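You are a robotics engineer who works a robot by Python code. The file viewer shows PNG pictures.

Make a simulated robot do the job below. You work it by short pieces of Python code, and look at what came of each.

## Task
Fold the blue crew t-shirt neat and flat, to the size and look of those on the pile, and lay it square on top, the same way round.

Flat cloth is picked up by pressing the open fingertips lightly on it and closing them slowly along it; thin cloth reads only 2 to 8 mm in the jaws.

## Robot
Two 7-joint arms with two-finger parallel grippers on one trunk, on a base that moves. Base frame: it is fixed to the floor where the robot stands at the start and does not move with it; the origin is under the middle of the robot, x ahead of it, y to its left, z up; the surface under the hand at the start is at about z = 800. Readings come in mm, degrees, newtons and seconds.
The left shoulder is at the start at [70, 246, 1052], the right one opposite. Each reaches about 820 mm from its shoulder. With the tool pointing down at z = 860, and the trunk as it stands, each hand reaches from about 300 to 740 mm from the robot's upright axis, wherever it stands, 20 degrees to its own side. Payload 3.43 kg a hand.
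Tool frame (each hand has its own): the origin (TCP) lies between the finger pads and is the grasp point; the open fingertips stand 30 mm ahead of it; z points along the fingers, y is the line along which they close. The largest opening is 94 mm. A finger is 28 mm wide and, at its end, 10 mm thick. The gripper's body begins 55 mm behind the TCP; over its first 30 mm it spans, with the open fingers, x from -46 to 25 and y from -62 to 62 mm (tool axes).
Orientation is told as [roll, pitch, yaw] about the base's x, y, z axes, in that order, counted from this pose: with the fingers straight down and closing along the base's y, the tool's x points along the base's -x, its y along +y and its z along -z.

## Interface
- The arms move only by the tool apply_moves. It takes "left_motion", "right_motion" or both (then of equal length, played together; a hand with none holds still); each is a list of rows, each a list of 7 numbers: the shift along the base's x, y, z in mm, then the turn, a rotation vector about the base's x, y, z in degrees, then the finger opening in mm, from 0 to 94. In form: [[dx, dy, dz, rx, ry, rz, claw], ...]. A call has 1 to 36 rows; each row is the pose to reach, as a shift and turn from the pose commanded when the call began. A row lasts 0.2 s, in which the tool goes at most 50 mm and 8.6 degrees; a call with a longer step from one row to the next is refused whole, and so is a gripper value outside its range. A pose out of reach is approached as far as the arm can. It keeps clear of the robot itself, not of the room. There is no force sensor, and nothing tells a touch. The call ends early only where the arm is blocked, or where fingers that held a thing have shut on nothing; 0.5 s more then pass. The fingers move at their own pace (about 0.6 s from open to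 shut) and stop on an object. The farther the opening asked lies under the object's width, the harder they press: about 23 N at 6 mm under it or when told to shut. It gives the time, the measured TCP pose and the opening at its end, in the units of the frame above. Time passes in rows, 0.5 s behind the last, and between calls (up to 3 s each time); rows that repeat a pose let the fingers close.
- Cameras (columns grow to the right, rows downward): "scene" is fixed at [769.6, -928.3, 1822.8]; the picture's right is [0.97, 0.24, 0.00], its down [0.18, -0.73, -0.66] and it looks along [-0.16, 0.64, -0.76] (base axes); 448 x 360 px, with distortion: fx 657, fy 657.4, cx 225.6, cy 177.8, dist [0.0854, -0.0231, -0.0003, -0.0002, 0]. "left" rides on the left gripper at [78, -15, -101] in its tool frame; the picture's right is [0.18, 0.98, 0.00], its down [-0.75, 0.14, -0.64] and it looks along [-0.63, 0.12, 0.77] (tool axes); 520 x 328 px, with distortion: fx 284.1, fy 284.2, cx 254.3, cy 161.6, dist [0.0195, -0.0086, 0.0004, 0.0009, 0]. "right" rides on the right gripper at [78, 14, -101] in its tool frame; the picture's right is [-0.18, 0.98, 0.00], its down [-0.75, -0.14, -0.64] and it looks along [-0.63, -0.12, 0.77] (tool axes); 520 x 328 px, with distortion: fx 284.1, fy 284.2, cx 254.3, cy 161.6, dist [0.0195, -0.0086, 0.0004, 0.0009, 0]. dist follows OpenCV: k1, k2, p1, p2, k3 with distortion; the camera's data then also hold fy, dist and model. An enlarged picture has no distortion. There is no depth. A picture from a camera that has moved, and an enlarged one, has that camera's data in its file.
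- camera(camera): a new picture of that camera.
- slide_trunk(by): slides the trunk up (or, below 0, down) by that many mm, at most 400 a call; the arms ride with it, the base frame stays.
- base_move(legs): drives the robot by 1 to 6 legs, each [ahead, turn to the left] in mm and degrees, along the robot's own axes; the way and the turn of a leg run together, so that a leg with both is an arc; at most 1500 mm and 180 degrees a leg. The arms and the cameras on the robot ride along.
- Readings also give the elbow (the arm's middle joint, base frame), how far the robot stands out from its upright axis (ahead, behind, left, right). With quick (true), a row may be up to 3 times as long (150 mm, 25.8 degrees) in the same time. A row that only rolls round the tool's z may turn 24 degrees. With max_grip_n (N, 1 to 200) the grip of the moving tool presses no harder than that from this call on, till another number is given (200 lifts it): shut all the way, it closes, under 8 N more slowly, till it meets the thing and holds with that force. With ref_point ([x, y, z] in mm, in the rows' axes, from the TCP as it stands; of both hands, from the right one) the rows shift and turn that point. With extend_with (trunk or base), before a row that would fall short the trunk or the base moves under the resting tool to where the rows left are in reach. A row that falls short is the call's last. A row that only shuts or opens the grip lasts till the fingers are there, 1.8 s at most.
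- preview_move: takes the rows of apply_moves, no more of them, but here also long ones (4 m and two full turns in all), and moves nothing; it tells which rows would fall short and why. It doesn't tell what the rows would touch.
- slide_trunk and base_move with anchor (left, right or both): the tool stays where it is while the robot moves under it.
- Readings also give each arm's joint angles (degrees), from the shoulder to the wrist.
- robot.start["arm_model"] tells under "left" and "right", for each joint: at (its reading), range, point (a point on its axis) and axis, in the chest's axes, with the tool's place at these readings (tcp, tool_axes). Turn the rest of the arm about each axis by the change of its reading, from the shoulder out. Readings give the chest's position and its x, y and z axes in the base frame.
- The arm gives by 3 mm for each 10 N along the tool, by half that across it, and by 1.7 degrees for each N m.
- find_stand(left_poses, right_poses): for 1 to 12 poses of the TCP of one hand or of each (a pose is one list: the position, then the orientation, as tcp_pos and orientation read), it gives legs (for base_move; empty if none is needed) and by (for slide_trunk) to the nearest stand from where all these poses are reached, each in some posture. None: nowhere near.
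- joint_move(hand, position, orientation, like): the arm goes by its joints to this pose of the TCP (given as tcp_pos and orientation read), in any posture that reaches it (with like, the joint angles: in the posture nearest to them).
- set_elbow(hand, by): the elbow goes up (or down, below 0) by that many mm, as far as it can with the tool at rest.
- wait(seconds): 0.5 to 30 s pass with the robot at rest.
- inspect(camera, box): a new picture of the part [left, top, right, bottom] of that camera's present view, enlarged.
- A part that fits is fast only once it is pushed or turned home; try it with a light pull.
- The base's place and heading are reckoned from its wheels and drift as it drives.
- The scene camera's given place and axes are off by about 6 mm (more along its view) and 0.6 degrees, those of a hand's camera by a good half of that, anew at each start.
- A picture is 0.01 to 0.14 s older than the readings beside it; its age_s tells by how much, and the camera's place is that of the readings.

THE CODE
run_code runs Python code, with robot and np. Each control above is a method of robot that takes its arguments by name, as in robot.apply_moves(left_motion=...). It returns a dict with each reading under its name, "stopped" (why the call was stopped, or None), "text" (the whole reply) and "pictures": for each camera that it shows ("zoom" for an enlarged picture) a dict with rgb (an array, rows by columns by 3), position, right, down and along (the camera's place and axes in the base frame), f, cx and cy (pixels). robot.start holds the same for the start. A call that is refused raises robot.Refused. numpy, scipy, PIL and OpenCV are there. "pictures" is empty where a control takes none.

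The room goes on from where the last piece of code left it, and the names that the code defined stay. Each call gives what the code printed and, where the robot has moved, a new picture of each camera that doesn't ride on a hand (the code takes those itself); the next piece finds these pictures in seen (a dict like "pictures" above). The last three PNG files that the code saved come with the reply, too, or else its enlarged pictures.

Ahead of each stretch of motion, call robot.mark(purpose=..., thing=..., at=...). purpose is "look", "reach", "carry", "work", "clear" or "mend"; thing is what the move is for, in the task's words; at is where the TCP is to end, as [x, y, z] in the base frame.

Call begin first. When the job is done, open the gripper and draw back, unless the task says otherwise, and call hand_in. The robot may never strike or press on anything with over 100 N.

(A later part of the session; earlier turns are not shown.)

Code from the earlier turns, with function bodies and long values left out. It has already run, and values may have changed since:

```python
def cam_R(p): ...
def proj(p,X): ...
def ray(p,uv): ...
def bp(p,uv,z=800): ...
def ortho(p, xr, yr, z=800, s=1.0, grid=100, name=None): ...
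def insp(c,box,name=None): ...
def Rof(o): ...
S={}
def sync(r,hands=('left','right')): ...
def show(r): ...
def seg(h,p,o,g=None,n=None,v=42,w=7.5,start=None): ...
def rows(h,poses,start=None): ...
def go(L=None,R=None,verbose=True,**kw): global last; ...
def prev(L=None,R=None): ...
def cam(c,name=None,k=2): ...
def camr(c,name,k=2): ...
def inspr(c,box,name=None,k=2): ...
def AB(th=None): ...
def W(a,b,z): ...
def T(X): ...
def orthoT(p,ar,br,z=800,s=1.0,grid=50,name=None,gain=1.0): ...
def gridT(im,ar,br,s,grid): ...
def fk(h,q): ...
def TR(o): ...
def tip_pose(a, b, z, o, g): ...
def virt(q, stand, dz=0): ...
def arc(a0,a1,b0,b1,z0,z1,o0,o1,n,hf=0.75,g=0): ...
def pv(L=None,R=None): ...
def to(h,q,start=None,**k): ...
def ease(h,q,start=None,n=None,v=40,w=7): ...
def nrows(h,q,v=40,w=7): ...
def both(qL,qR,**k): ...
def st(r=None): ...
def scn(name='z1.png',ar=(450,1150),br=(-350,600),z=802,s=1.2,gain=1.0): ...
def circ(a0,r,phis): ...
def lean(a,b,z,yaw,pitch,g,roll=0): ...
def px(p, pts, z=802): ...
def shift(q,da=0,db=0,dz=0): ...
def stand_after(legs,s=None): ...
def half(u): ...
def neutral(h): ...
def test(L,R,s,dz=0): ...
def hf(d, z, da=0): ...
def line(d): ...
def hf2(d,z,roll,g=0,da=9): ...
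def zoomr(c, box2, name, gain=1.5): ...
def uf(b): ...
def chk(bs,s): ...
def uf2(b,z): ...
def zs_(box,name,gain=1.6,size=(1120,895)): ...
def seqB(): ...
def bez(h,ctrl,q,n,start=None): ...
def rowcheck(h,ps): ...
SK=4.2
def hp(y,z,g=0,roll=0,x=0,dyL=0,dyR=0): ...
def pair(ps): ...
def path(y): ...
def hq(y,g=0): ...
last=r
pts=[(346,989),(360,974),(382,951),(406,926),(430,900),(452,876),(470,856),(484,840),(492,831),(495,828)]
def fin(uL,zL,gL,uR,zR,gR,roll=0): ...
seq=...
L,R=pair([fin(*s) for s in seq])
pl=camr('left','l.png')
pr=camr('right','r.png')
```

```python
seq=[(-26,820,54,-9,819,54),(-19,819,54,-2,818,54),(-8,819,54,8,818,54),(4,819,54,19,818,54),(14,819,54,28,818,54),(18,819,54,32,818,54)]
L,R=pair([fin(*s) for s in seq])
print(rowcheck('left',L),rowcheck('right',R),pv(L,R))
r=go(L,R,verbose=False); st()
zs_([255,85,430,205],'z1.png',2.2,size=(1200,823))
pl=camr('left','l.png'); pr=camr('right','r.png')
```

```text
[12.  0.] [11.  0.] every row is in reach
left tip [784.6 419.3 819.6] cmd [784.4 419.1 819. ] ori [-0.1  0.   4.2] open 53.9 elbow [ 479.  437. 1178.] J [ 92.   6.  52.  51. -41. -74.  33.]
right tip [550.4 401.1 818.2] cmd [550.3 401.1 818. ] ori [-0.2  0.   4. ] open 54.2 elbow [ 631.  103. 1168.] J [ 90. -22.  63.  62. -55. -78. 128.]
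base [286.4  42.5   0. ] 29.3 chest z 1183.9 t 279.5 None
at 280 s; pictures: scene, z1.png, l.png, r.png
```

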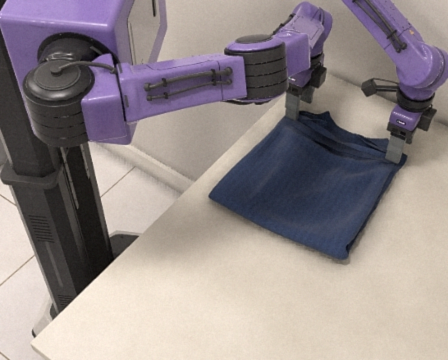

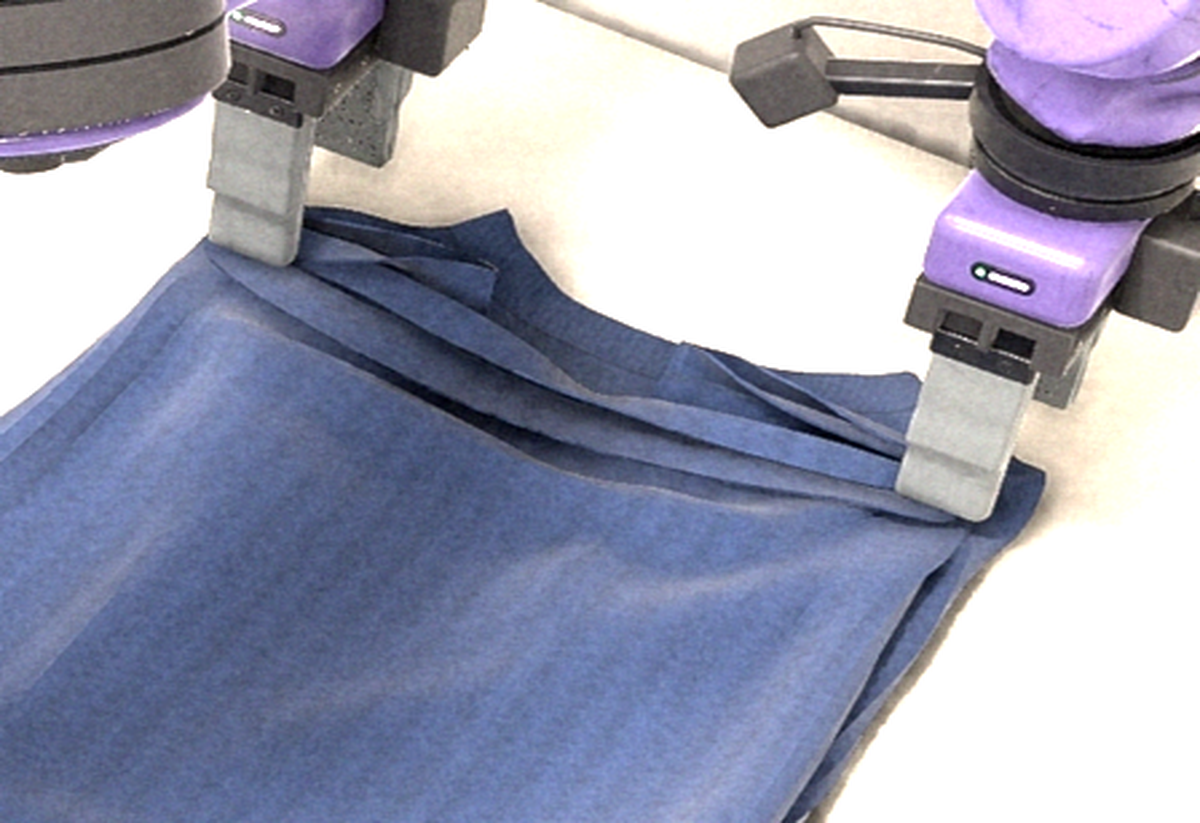

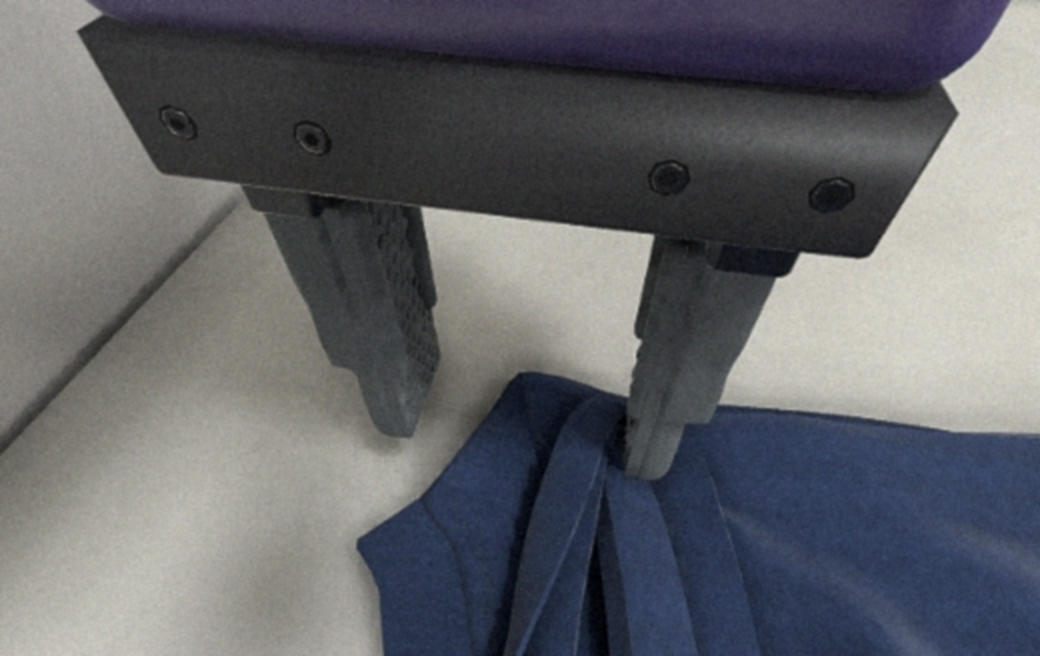

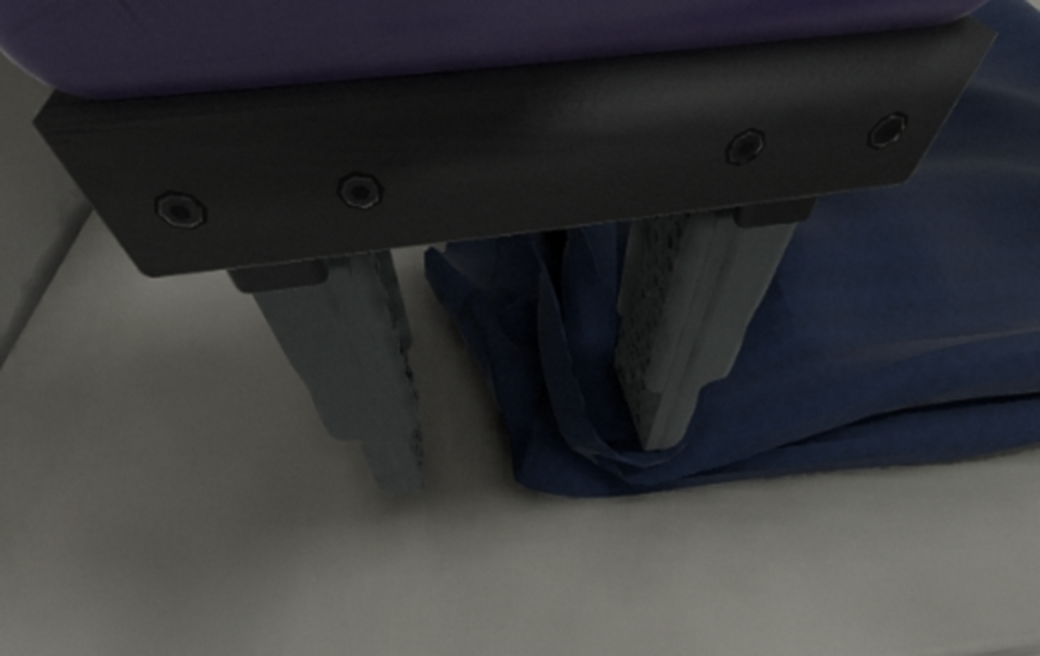

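```python
seq=[(22,819,54,36,817.5,54),(31,818.5,54,45,817,54),(42,818,54,55,816.5,54),(53,817.5,54,66,816,54),(62,817.5,54,75,816,54),(66,817.5,54,79,816,54)]
L,R=pair([fin(*s) for s in seq])
print(rowcheck('left',L),rowcheck('right',R),pv(L,R))
r=go(L,R,verbose=False); st()
zs_([255,80,430,200],'z1.png',2.2,size=(1200,823))
pl=camr('left','l.png'); pr=camr('right','r.png')
```

```text
[11.  0.] [11.  0.] right hand would fall short: row 3, 4, 5, 6 (row 3: the arm would meet the robot's body; short by 9.0 mm and 0.0 degrees; no clear posture reaches the last pose from here
left tip [783.  442.6 818.5] cmd [780.9 467.  817.5] ori [0.  0.  4.2] open 53.9 elbow [ 476.  443. 1174.] J [ 92.   7.  52.  48. -40. -75.  30.]
right tip [549.4 415.6 816.9] cmd [546.9 448.  816. ] ori [-0.3  0.   4. ] open 54.2 elbow [ 620.  108. 1149.] J [ 85. -24.  66.  56. -58. -83. 128.]
base [286.4  42.5   0. ] 29.3 chest z 1183.7 t 281.5 None
at 282 s; pictures: scene, z1.png, l.png, r.png
```

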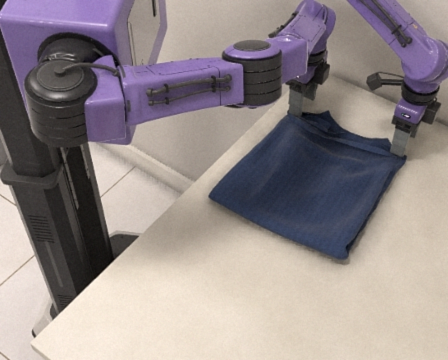

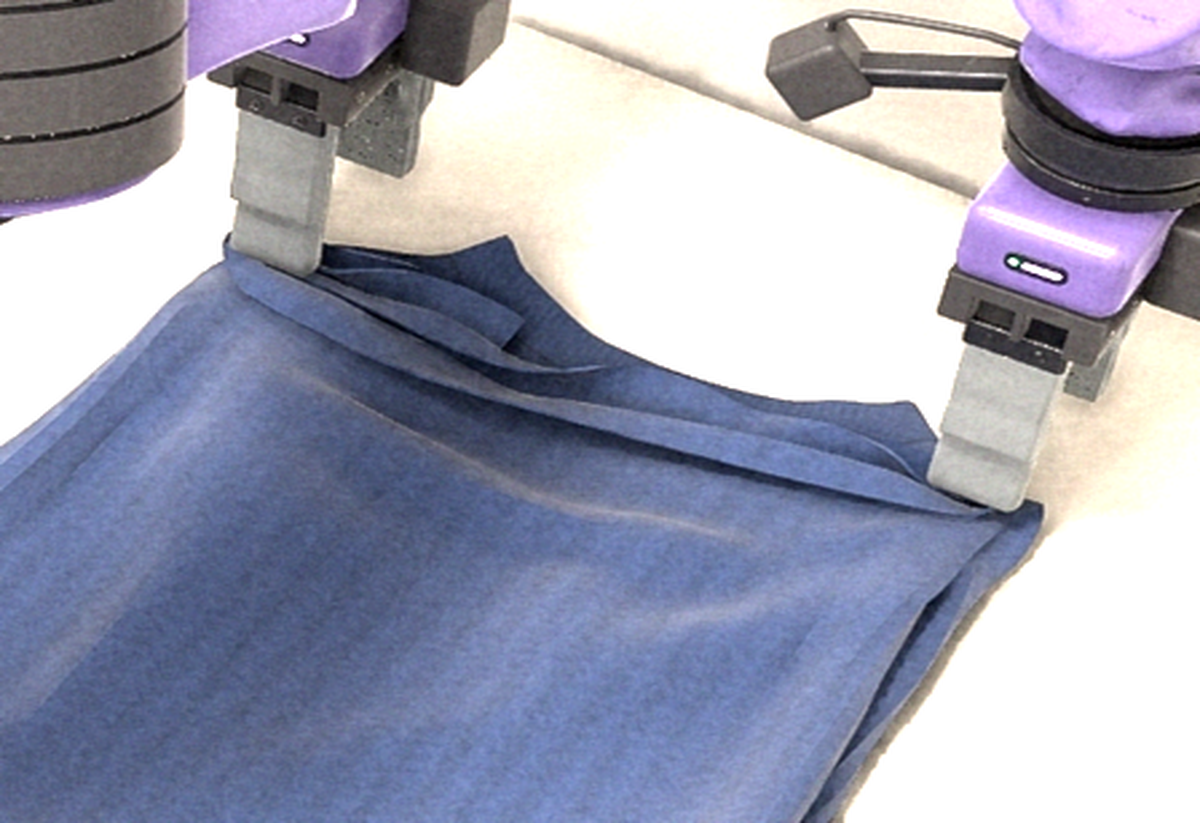

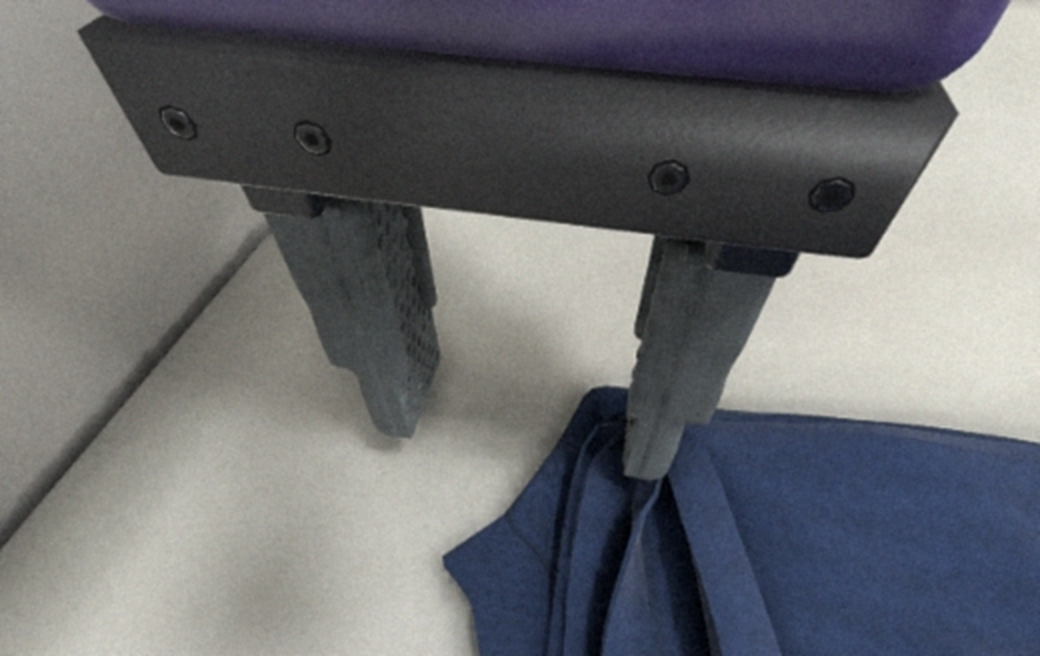

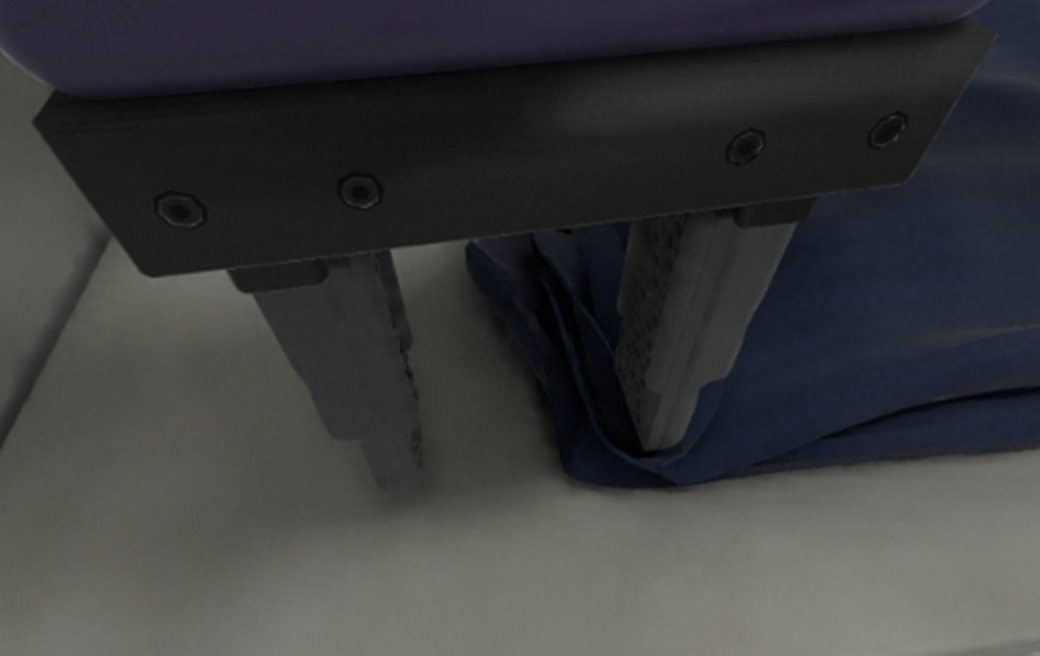

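```python
sync(last); S['left']['g']=54; S['right']['g']=54
def tipq(h):
    q=S[h]; return T(q['p']+30*q['R'].apply([0,0,-1.]))
l0=tipq('left'); r0=tipq('right')
L=[lean(l0[0],l0[1]+d,z,SK,0,g) for d,z,g in[(2,819,46),(4,824,38),(4,838,34),(-6,860,34),(-24,880,34),(-38,888,34)]]
R=[lean(r0[0],r0[1]+d,z,SK,0,g) for d,z,g in[(-2,818,44),(-3,824,34),(-5,838,30),(-18,860,30),(-45,880,30),(-70,888,30)]]
t=pv(L,R); print(t,rowcheck('left',L),rowcheck('right',R))
if 'every' in t:
    robot.mark(purpose='clear',thing='blue t-shirt',at=L[-1]['p'].tolist())
    r=go(L,R,verbose=False); st()
    zs_([255,80,430,200],'z1.png',2.2,size=(1200,823))
    pl=camr('left','l.png'); pr=camr('right','r.png')
```

```text
every row is in reach [26.9  0. ] [33.6  0.4]
left tip [783.9 404.8 887.4] cmd [783.  404.6 888. ] ori [-0.1  0.   4.2] open 33.9 elbow [ 472.  444. 1226.] J [102.   7.  52.  59. -36. -79.  38.]
right tip [549.3 345.6 888.2] cmd [549.4 345.6 888. ] ori [ 0.5 -0.1  4.5] open 30.2 elbow [ 682.   56. 1220.] J [ 99.  -8.  70.  87. -56. -82. 139.]
base [286.4  42.5   0. ] 29.3 chest z 1183.9 t 283.4 None
at 284 s; pictures: scene, z1.png, l.png, r.png
```

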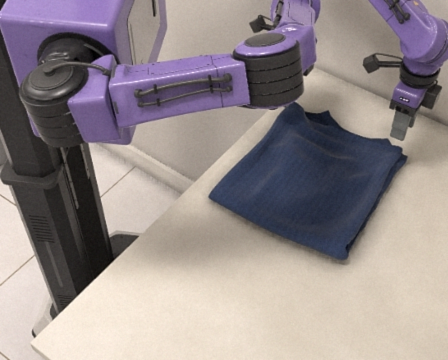

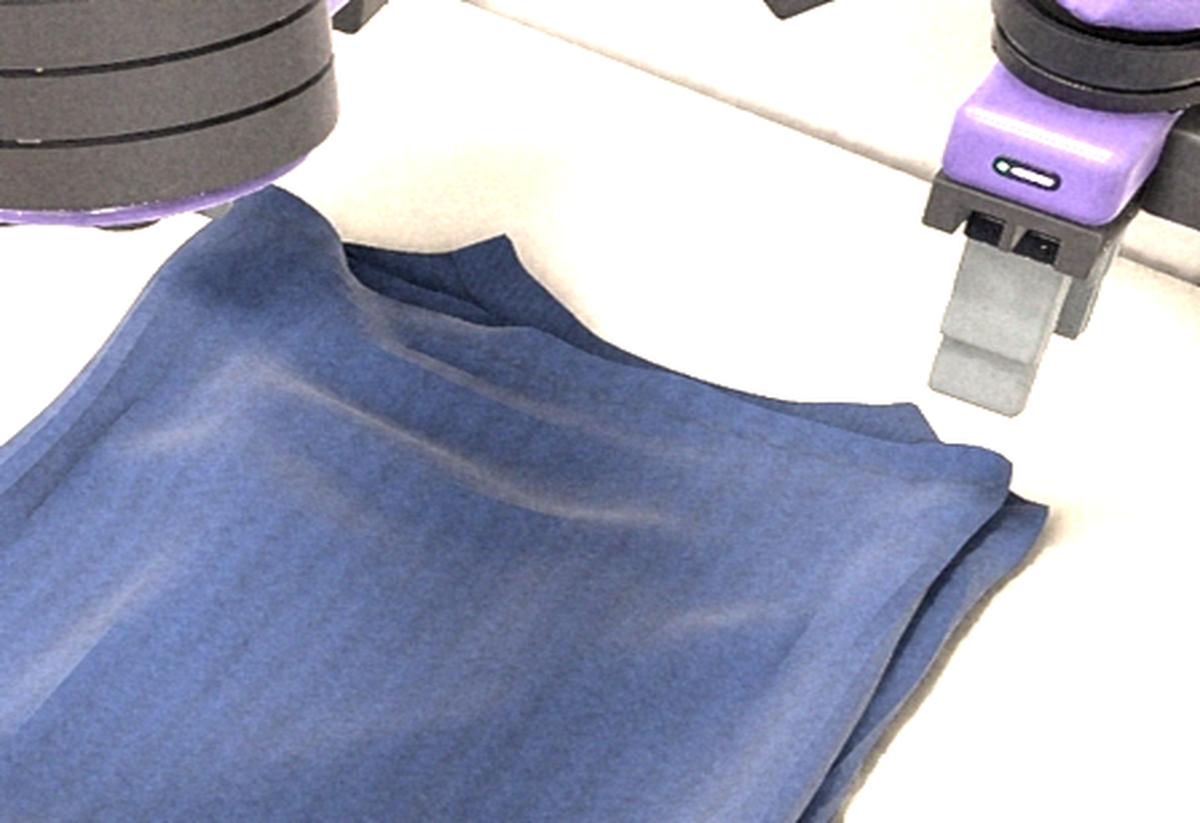

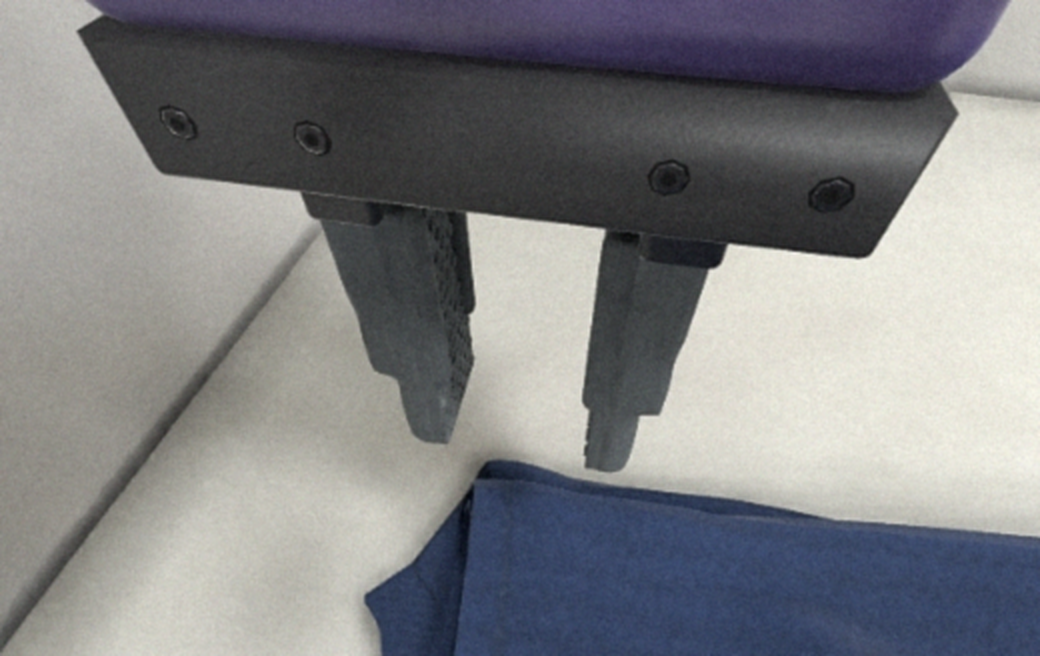

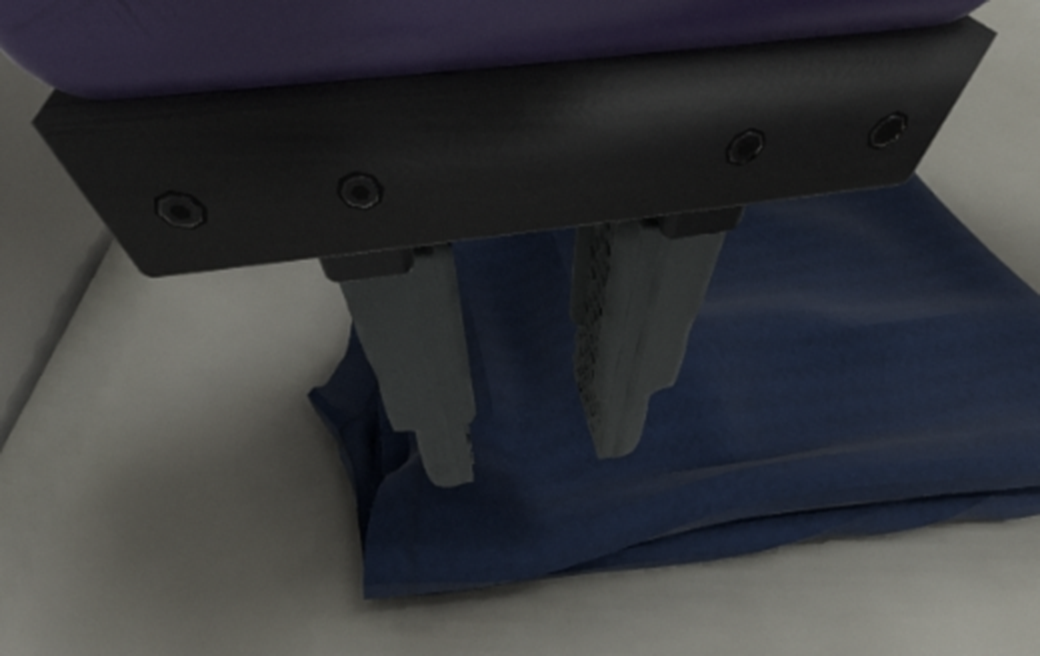

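```python
p=scn('z2.png',ar=(470,880),br=(20,500),z=812,s=2.2,gain=1.5)
zs_([195,85,425,275],'z1.png',1.8,size=(1150,950))
zoomr('right',[250,250,750,650],'r.png',gain=2.5)
```

```text
at 284 s; pictures: z2.png, z1.png, r.png
```

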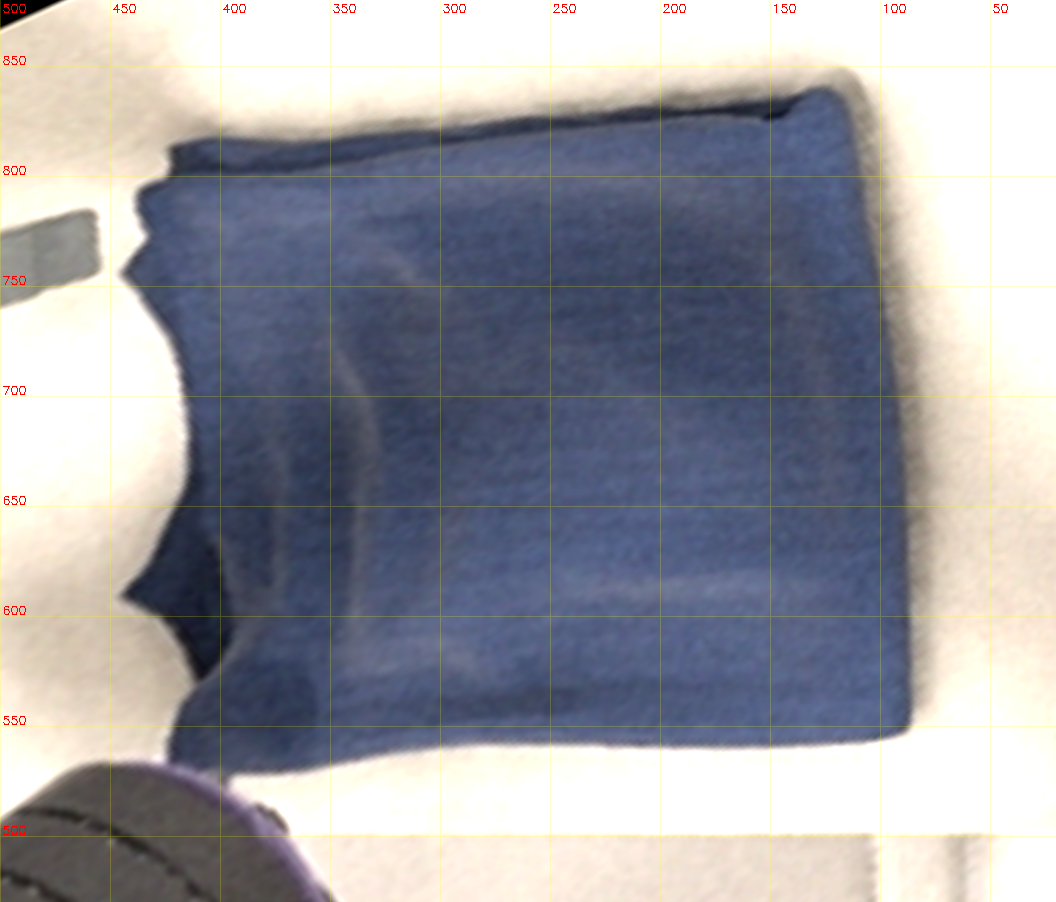

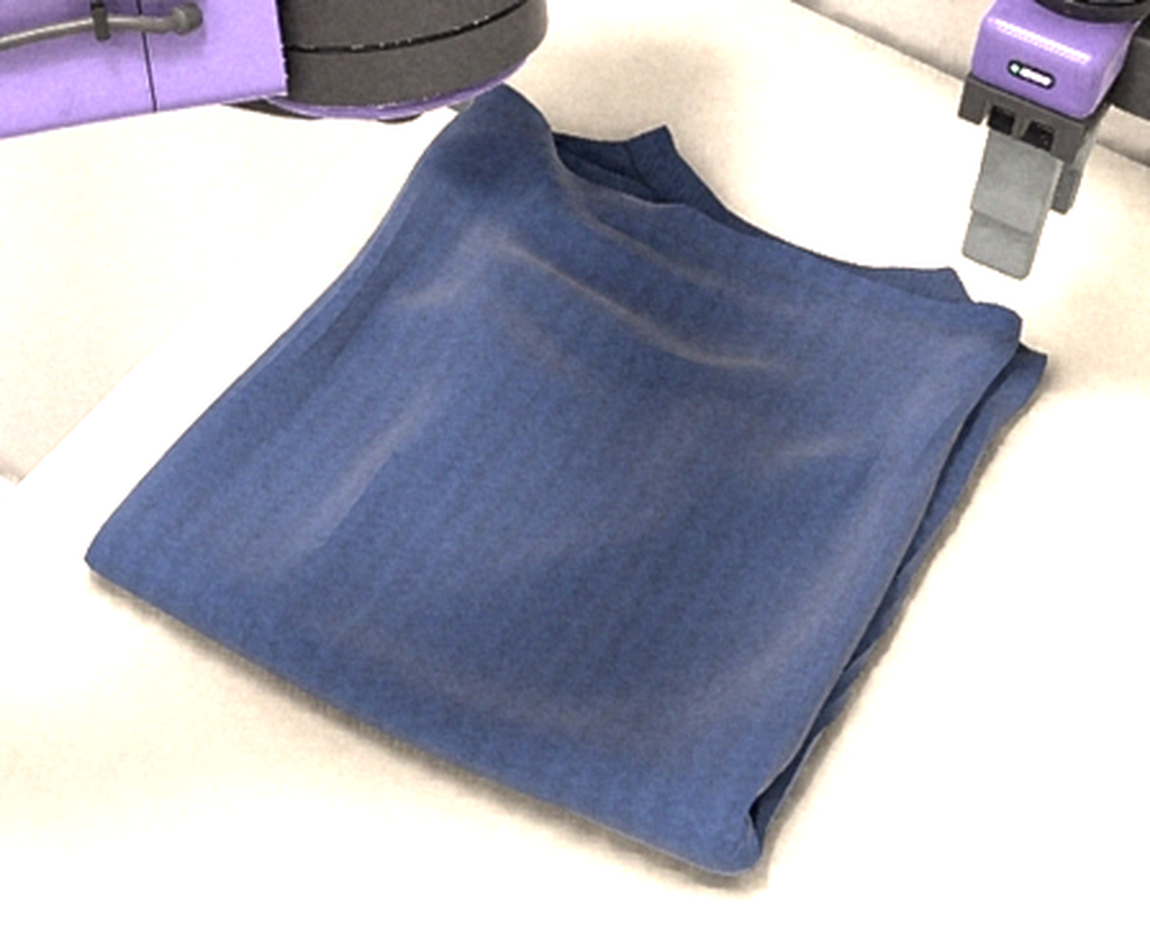

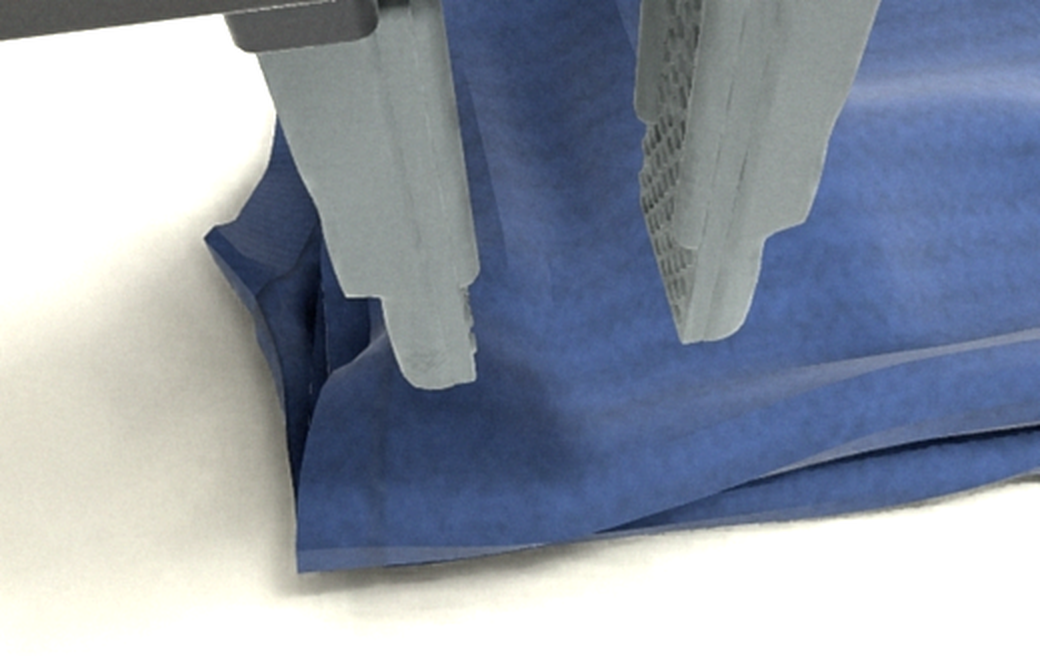

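```python
am=robot.start['arm_model']
for h in('left','right'):
    try: print(h,[j['range'] for j in am[h]['joints']])
    except Exception as e: print(h,str(am[h])[:600])
def rotpath(t,bc,pL,pR,yL,yR,z=(812,812),g=80,c0=(678,263),ac=600,th0=3.5):
    th=th0+(90-th0)*t
    ca=c0[0]+(ac-c0[0])*t**2; cb=c0[1]+(bc-c0[1])*t
    c,s=np.cos(np.radians(th)),np.sin(np.radians(th))
    out=[]
    for (u,v),y0,zz in((pL,yL,z[0]),(pR,yR,z[1])):
        out.append(lean(ca+c*u-s*v,cb+s*u+c*v,zz,th+y0,0,g))
    return tuple(out)
for legs in ([],[[-80,-15]],[[-120,-20]]):
  s=stand_after(legs)
  for bc in (130,200):
    for pL,pR,yL,yR in (((95,30),(-95,-55),0,0),((85,30),(-95,-55),-45,0),((85,30),(-85,-55),-45,-45)):
        L,R=pair([rotpath(t,bc,pL,pR,yL,yR) for t in np.linspace(0,1,6)])
        print(s,bc,yL,yR,test(L,R,s))
```

```text
left {'at': [144.23, -4.92, 20.37, 49.71, 30.97, -116.57, 57.8], 'range': [[-66.0, 170.0], [-23.0, 147.0], [-147.0, 147.0], [2.0, 144.0], [-164.0, 164.0], [-164.0, 164.0], [-172.0, 172.0]], 'point': [[69.9, 177.1, 0.1], [69.9, 246.3, 0.1], [120.4, 238.9, 70.3], [260.5, 211.2, 217.2], [360.4, 181.7, 255.7], [575.0, 108.9, 275.3], [575.0, 108.9, 220.3]], 'axis': [[0.0, -1.0, 0.0], [-0.8114, 0.0, 0.5844], [-0.5823, 0.0858, -0.8084], [0.3294, 0.934, -0.1382], [-0.9435, 0.32, -0.0864], [-0.7328, -0.4627, 0.499], [-0.0014, -0.0003, 1.0]], 'slides': [False, False, False, False, False, False, False], 'tcp'
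right {'at': [169.61, -19.71, -32.49, 110.68, 48.28, -85.96, -13.46], 'range': [[-66.0, 170.0], [-23.0, 147.0], [-147.0, 147.0], [2.0, 144.0], [-164.0, 164.0], [-164.0, 164.0], [-172.0, 172.0]], 'point': [[69.9, -177.0, 0.1], [69.9, -246.2, 0.1], [84.6, -216.9, 80.5], [144.5, -163.6, 269.0], [238.2, -222.9, 262.6], [408.1, -357.6, 193.8], [408.1, -357.6, 138.8]], 'axis': [[0.0, -1.0, 0.0], [0.9836, 0.0, -0.1802], [0.1696, 0.3373, 0.926], [0.4771, 0.7941, -0.3766], [0.7469, -0.5922, -0.3024], [-0.2007, -0.8423, -0.5002], [0.0008, -0.0001, -1.0]], 'slides': [False, False, False, False, False, False, F
(np.float64(286.4), np.float64(42.5), 29.3) 130 0 0 ok
(np.float64(286.4), np.float64(42.5), 29.3) 130 -45 0 ok
(np.float64(286.4), np.float64(42.5), 29.3) 130 -45 -45 ok
(np.float64(286.4), np.float64(42.5), 29.3) 200 0 0 ok
(np.float64(286.4), np.float64(42.5), 29.3) 200 -45 0 ok
(np.float64(286.4), np.float64(42.5), 29.3) 200 -45 -45 ok
(np.float64(212.3), np.float64(12.8), 14.3) 130 0 0 ok
(np.float64(212.3), np.float64(12.8), 14.3) 130 -45 0 ok
(np.float64(212.3), np.float64(12.8), 14.3) 130 -45 -45 ok
(np.float64(212.3), np.float64(12.8), 14.3) 200 0 0 ok
(np.float64(212.3), np.float64(12.8), 14.3) 200 -45 0 ok
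(np.float64(212.3), np.float64(12.8), 14.3) 200 -45 -45 ok
(np.float64(173.7), np.float64(3.0), 9.3) 130 0 0 ok
(np.float64(173.7), np.float64(3.0), 9.3) 130 -45 0 ok
(np.float64(173.7), np.float64(3.0), 9.3) 130 -45 -45 ok
(np.float64(173.7), np.float64(3.0), 9.3) 200 0 0 ok
(np.float64(173.7), np.float64(3.0), 9.3) 200 -45 0 ok
(np.float64(173.7), np.float64(3.0), 9.3) 200 -45 -45 ok
at 284 s; pictures: scene
```

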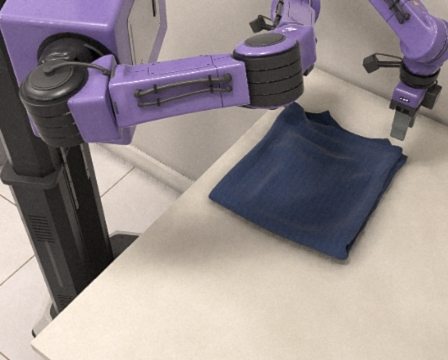

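```python
bc=120
def eg(a,z,pitch,yl,yr,g=60,bc=bc,w=112): return lean(a,bc+w,z,yl,pitch,g),lean(a,bc-w,z,yr,pitch,g)
for s in ((0,100,0),(-60,100,0),(-120,100,0)):
  for dz in (0,-100):
    for yl,yr in ((-90,90),(90,90),(-90,-90)):
        L,R=pair([eg(450,830,-70,yl,yr),eg(430,805,-90,yl,yr),eg(490,805,-90,yl,yr),eg(520,900,-60,yl,yr),eg(560,1000,-30,yl,yr),eg(560,1150,-10,yl,yr)])
        print(s,dz,yl,yr,test(L,R,s,dz))
```

```text
(0, 100, 0) 0 -90 90 ok
(0, 100, 0) 0 90 90 ok
(0, 100, 0) 0 -90 -90 ok
(0, 100, 0) -100 -90 90 ok
(0, 100, 0) -100 90 90 ok
(0, 100, 0) -100 -90 -90 r 3 the arm would meet the robot 12.0
(-60, 100, 0) 0 -90 90 ok
(-60, 100, 0) 0 90 90 ok
(-60, 100, 0) 0 -90 -90 ok
(-60, 100, 0) -100 -90 90 ok
(-60, 100, 0) -100 90 90 ok
(-60, 100, 0) -100 -90 -90 ok
(-120, 100, 0) 0 -90 90 ok
(-120, 100, 0) 0 90 90 ok
(-120, 100, 0) 0 -90 -90 ok
(-120, 100, 0) -100 -90 90 l 7 the arm is stretched 23.0 | r 7 the arm is stretched 33.0
(-120, 100, 0) -100 90 90 l 7 the arm is stretched 23.0 | r 7 the arm is stretched 33.0
(-120, 100, 0) -100 -90 -90 l 7 the arm is stretched 23.0 | r 7 the arm is stretched 31.0
at 284 s; pictures: scene
```

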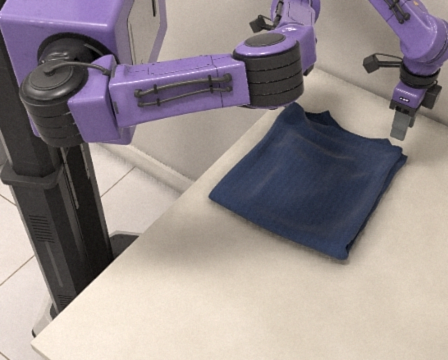

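```python
RP=dict(bc=120,pL=(88,35),pR=(-95,-55),yL=-45,yR=0)
qL,qR=rotpath(0,z=(826,826),**RP)
L=bez('left',shift(qL,dz=62)['p'],qL,8); R=bez('right',shift(qR,dz=62)['p'],qR,8)
l,r_=pair([rotpath(0,z=(z,z),**RP) for z in (818,814,811)])
L+=l; R+=r_
l,r_=pair([rotpath(t,z=(811,811),**RP) for t in np.linspace(0,1,12)])
t=pv(L+l,R+r_); print(t,rowcheck('left',L),rowcheck('right',R))
if 'every' in t:
    robot.mark(purpose='reach',thing='folded blue t-shirt',at=L[-1]['p'].tolist())
    r=go(L,R,verbose=False); st()
    zs_([195,85,425,275],'z1.png',1.8,size=(1150,950))
    pl=camr('left','l.png'); pr=camr('right','r.png')
```

```text
every row is in reach [21.4  7.3] [30.3  0.1]
left tip [764.1 303.  811.8] cmd [763.7 303.3 811. ] ori [ -0.1  -0.1 -41.5] open 80.0 elbow [ 488.  421. 1183.] J [ 93.   2.  57.  65. -52. -72.   7.]
right tip [586.3 201.9 811.7] cmd [586.5 202.3 811. ] ori [0.3 0.1 3.9] open 80.3 elbow [ 744.  -43. 1202.] J [ 97.  15.  58. 114. -78. -70. 144.]
base [286.4  42.5   0. ] 29.3 chest z 1184.3 t 286.6 None
at 287 s; pictures: scene, z1.png, l.png, r.png
```

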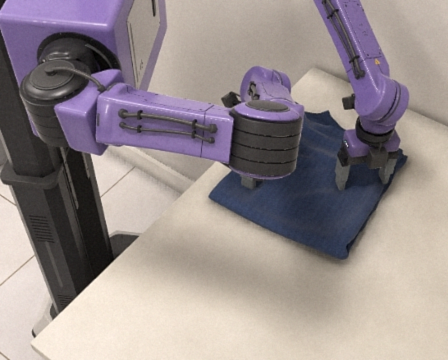

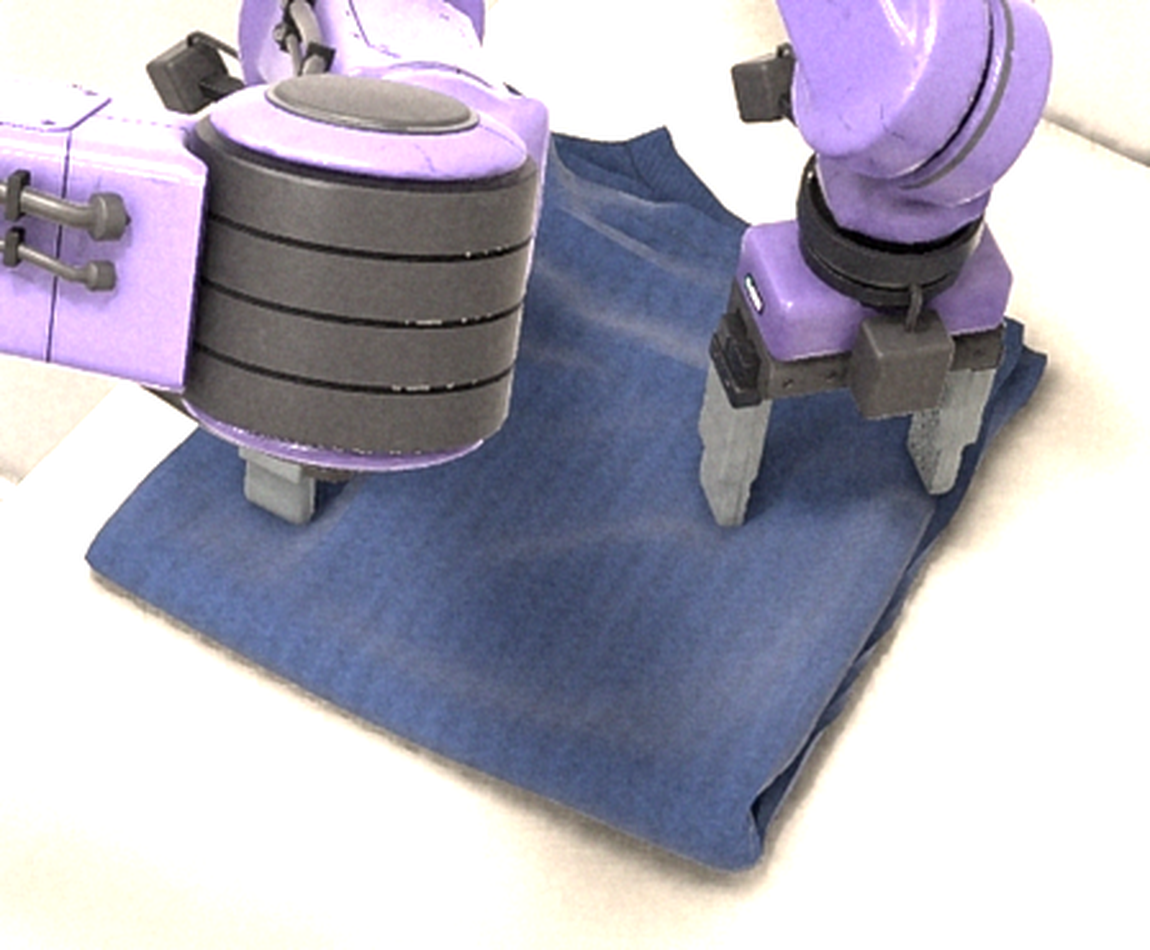

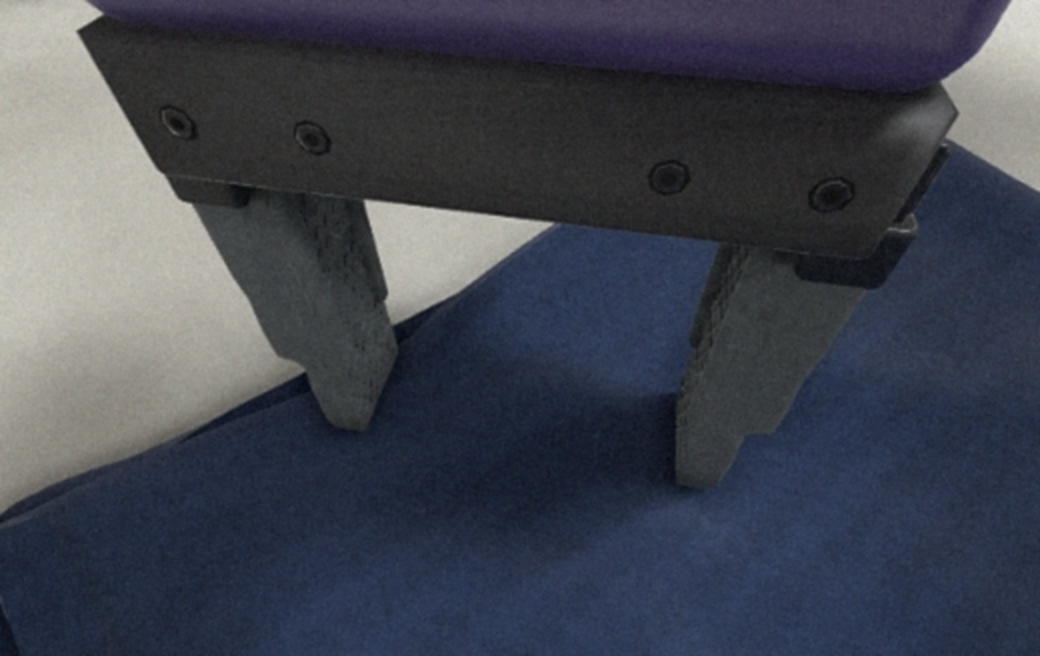

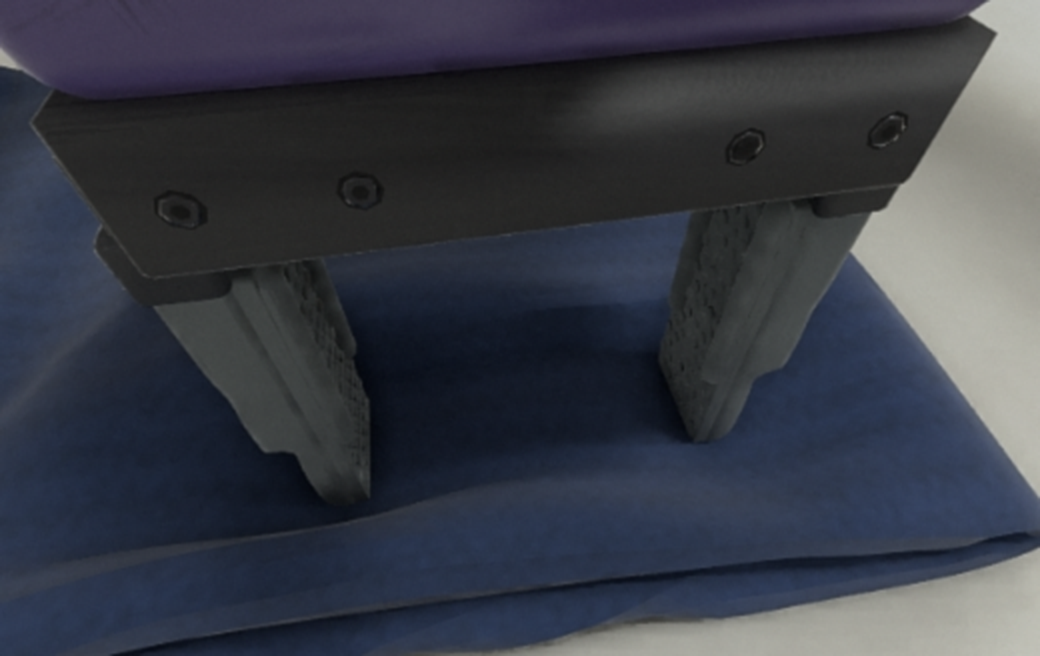

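```python
ts=[0,0.015,0.05,0.1,0.16,0.22,0.28,0.32,0.34]
L,R=pair([rotpath(t,z=(809.8,809.8),**RP) for t in ts])
t=pv(L,R); print(t,rowcheck('left',L),rowcheck('right',R))
if 'every' in t:
    robot.mark(purpose='work',thing='folded blue t-shirt: turn it so the collar end overhangs the table edge',at=rotpath(1,**RP)[0]['p'].tolist())
    r=go(L,R,verbose=False); st()
    zs_([175,95,425,305],'z1.png',1.8,size=(1130,950))
    pl=camr('left','l.png'); pr=camr('right','r.png')
```

```text
every row is in reach [9.  5.2] [16.7  5.2]
left tip [725.2 292.  810.8] cmd [723.8 291.6 809.8] ori [ -0.2  -0.3 -12.1] open 79.8 elbow [ 481.  431. 1216.] J [100.   4.  50.  79. -52. -63.  40.]
right tip [618.2 116.6 810.9] cmd [619.1 116.6 809.8] ori [ 0.3  0.1 33. ] open 80.0 elbow [ 760. -134. 1205.] J [ 99.  33.  53. 127. -86. -70. 111.]
base [286.4  42.5   0. ] 29.3 chest z 1184.4 t 289.3 None
at 289 s; pictures: scene, z1.png, l.png, r.png
```

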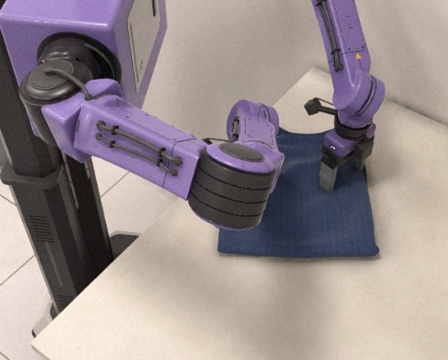

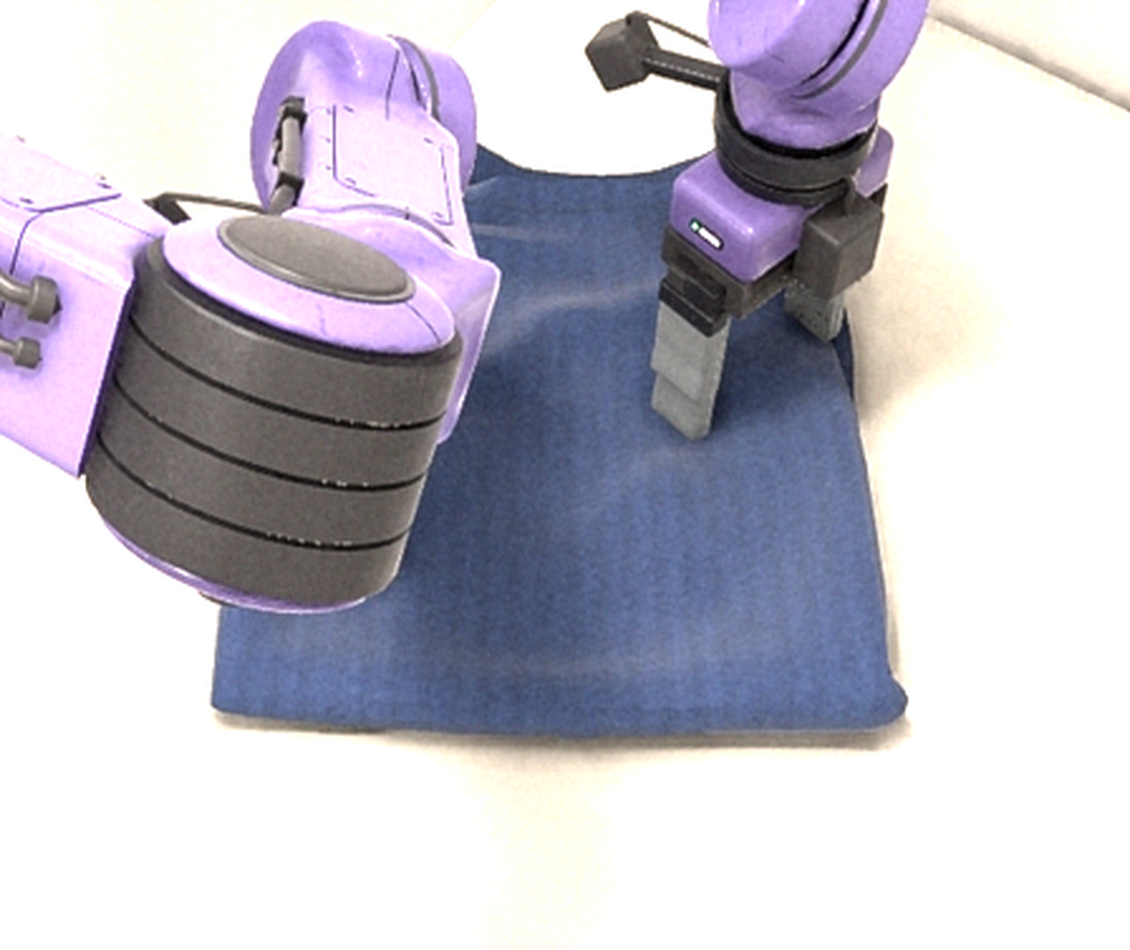

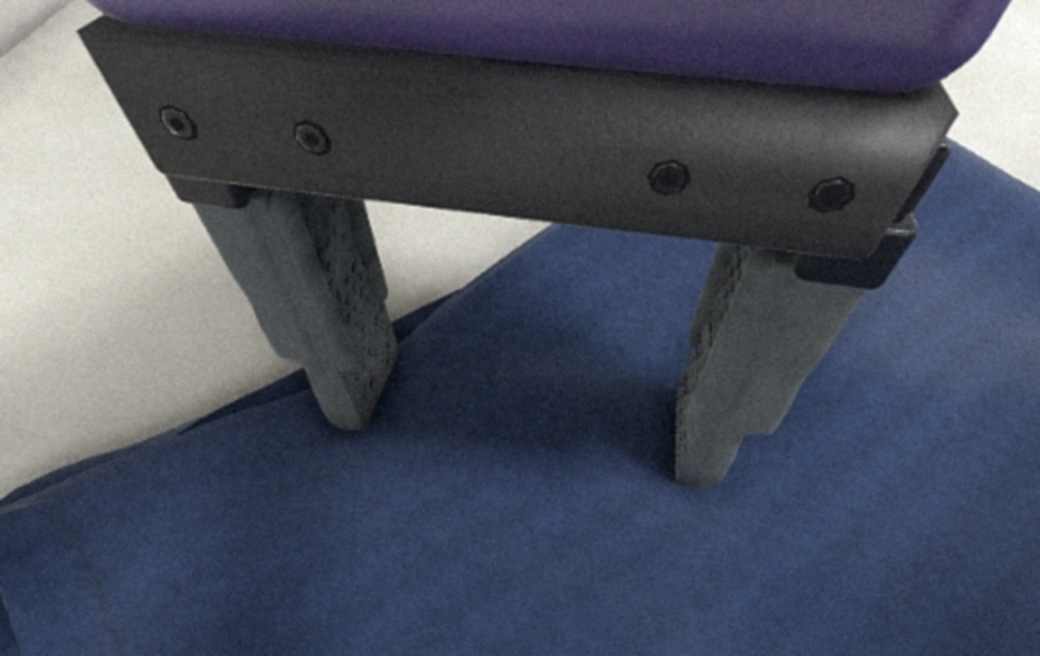

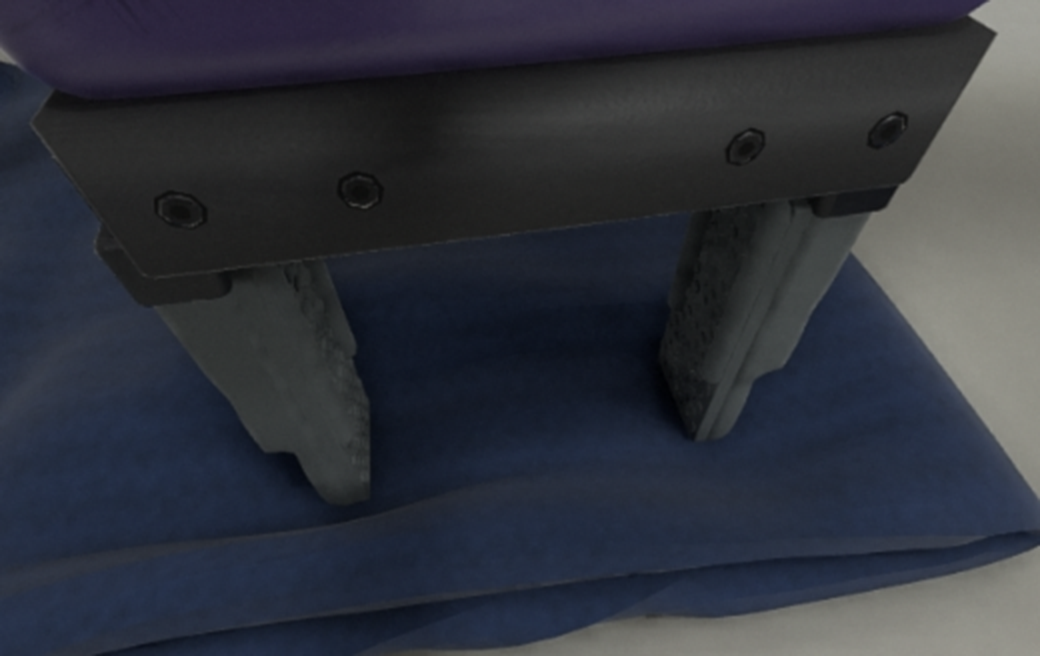

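```python
ts=[0.36,0.40,0.46,0.52,0.58,0.64,0.70,0.76,0.82,0.88,0.93,0.97,0.99,1.0]
L,R=pair([rotpath(t,z=(809.8,809.8),**RP) for t in ts])
t=pv(L,R); print(t,rowcheck('left',L),rowcheck('right',R))
if 'every' in t:
    r=go(L,R,verbose=False); st()
    zs_([130,115,380,325],'z1.png',1.8,size=(1130,950))
    pl=camr('left','l.png'); pr=camr('right','r.png')
```

```text
every row is in reach [19.2  5.2] [13.   5.2]
left tip [566.9 208.5 811.1] cmd [565.  208.  809.8] ori [-0.1 -0.2 45. ] open 80.0 elbow [ 477.  350. 1322.] J [124. -10.  38. 117. -61. -32. 121.]
right tip [654.4  24.9 810.4] cmd [655.   25.  809.8] ori [ 0.5  0.  90.1] open 80.0 elbow [ 738. -249. 1206.] J [104.  56.  43. 136. -92. -70.  41.]
base [286.4  42.5   0. ] 29.3 chest z 1184.7 t 292.6 None
at 295 s; pictures: scene, z1.png, l.png, r.png
```

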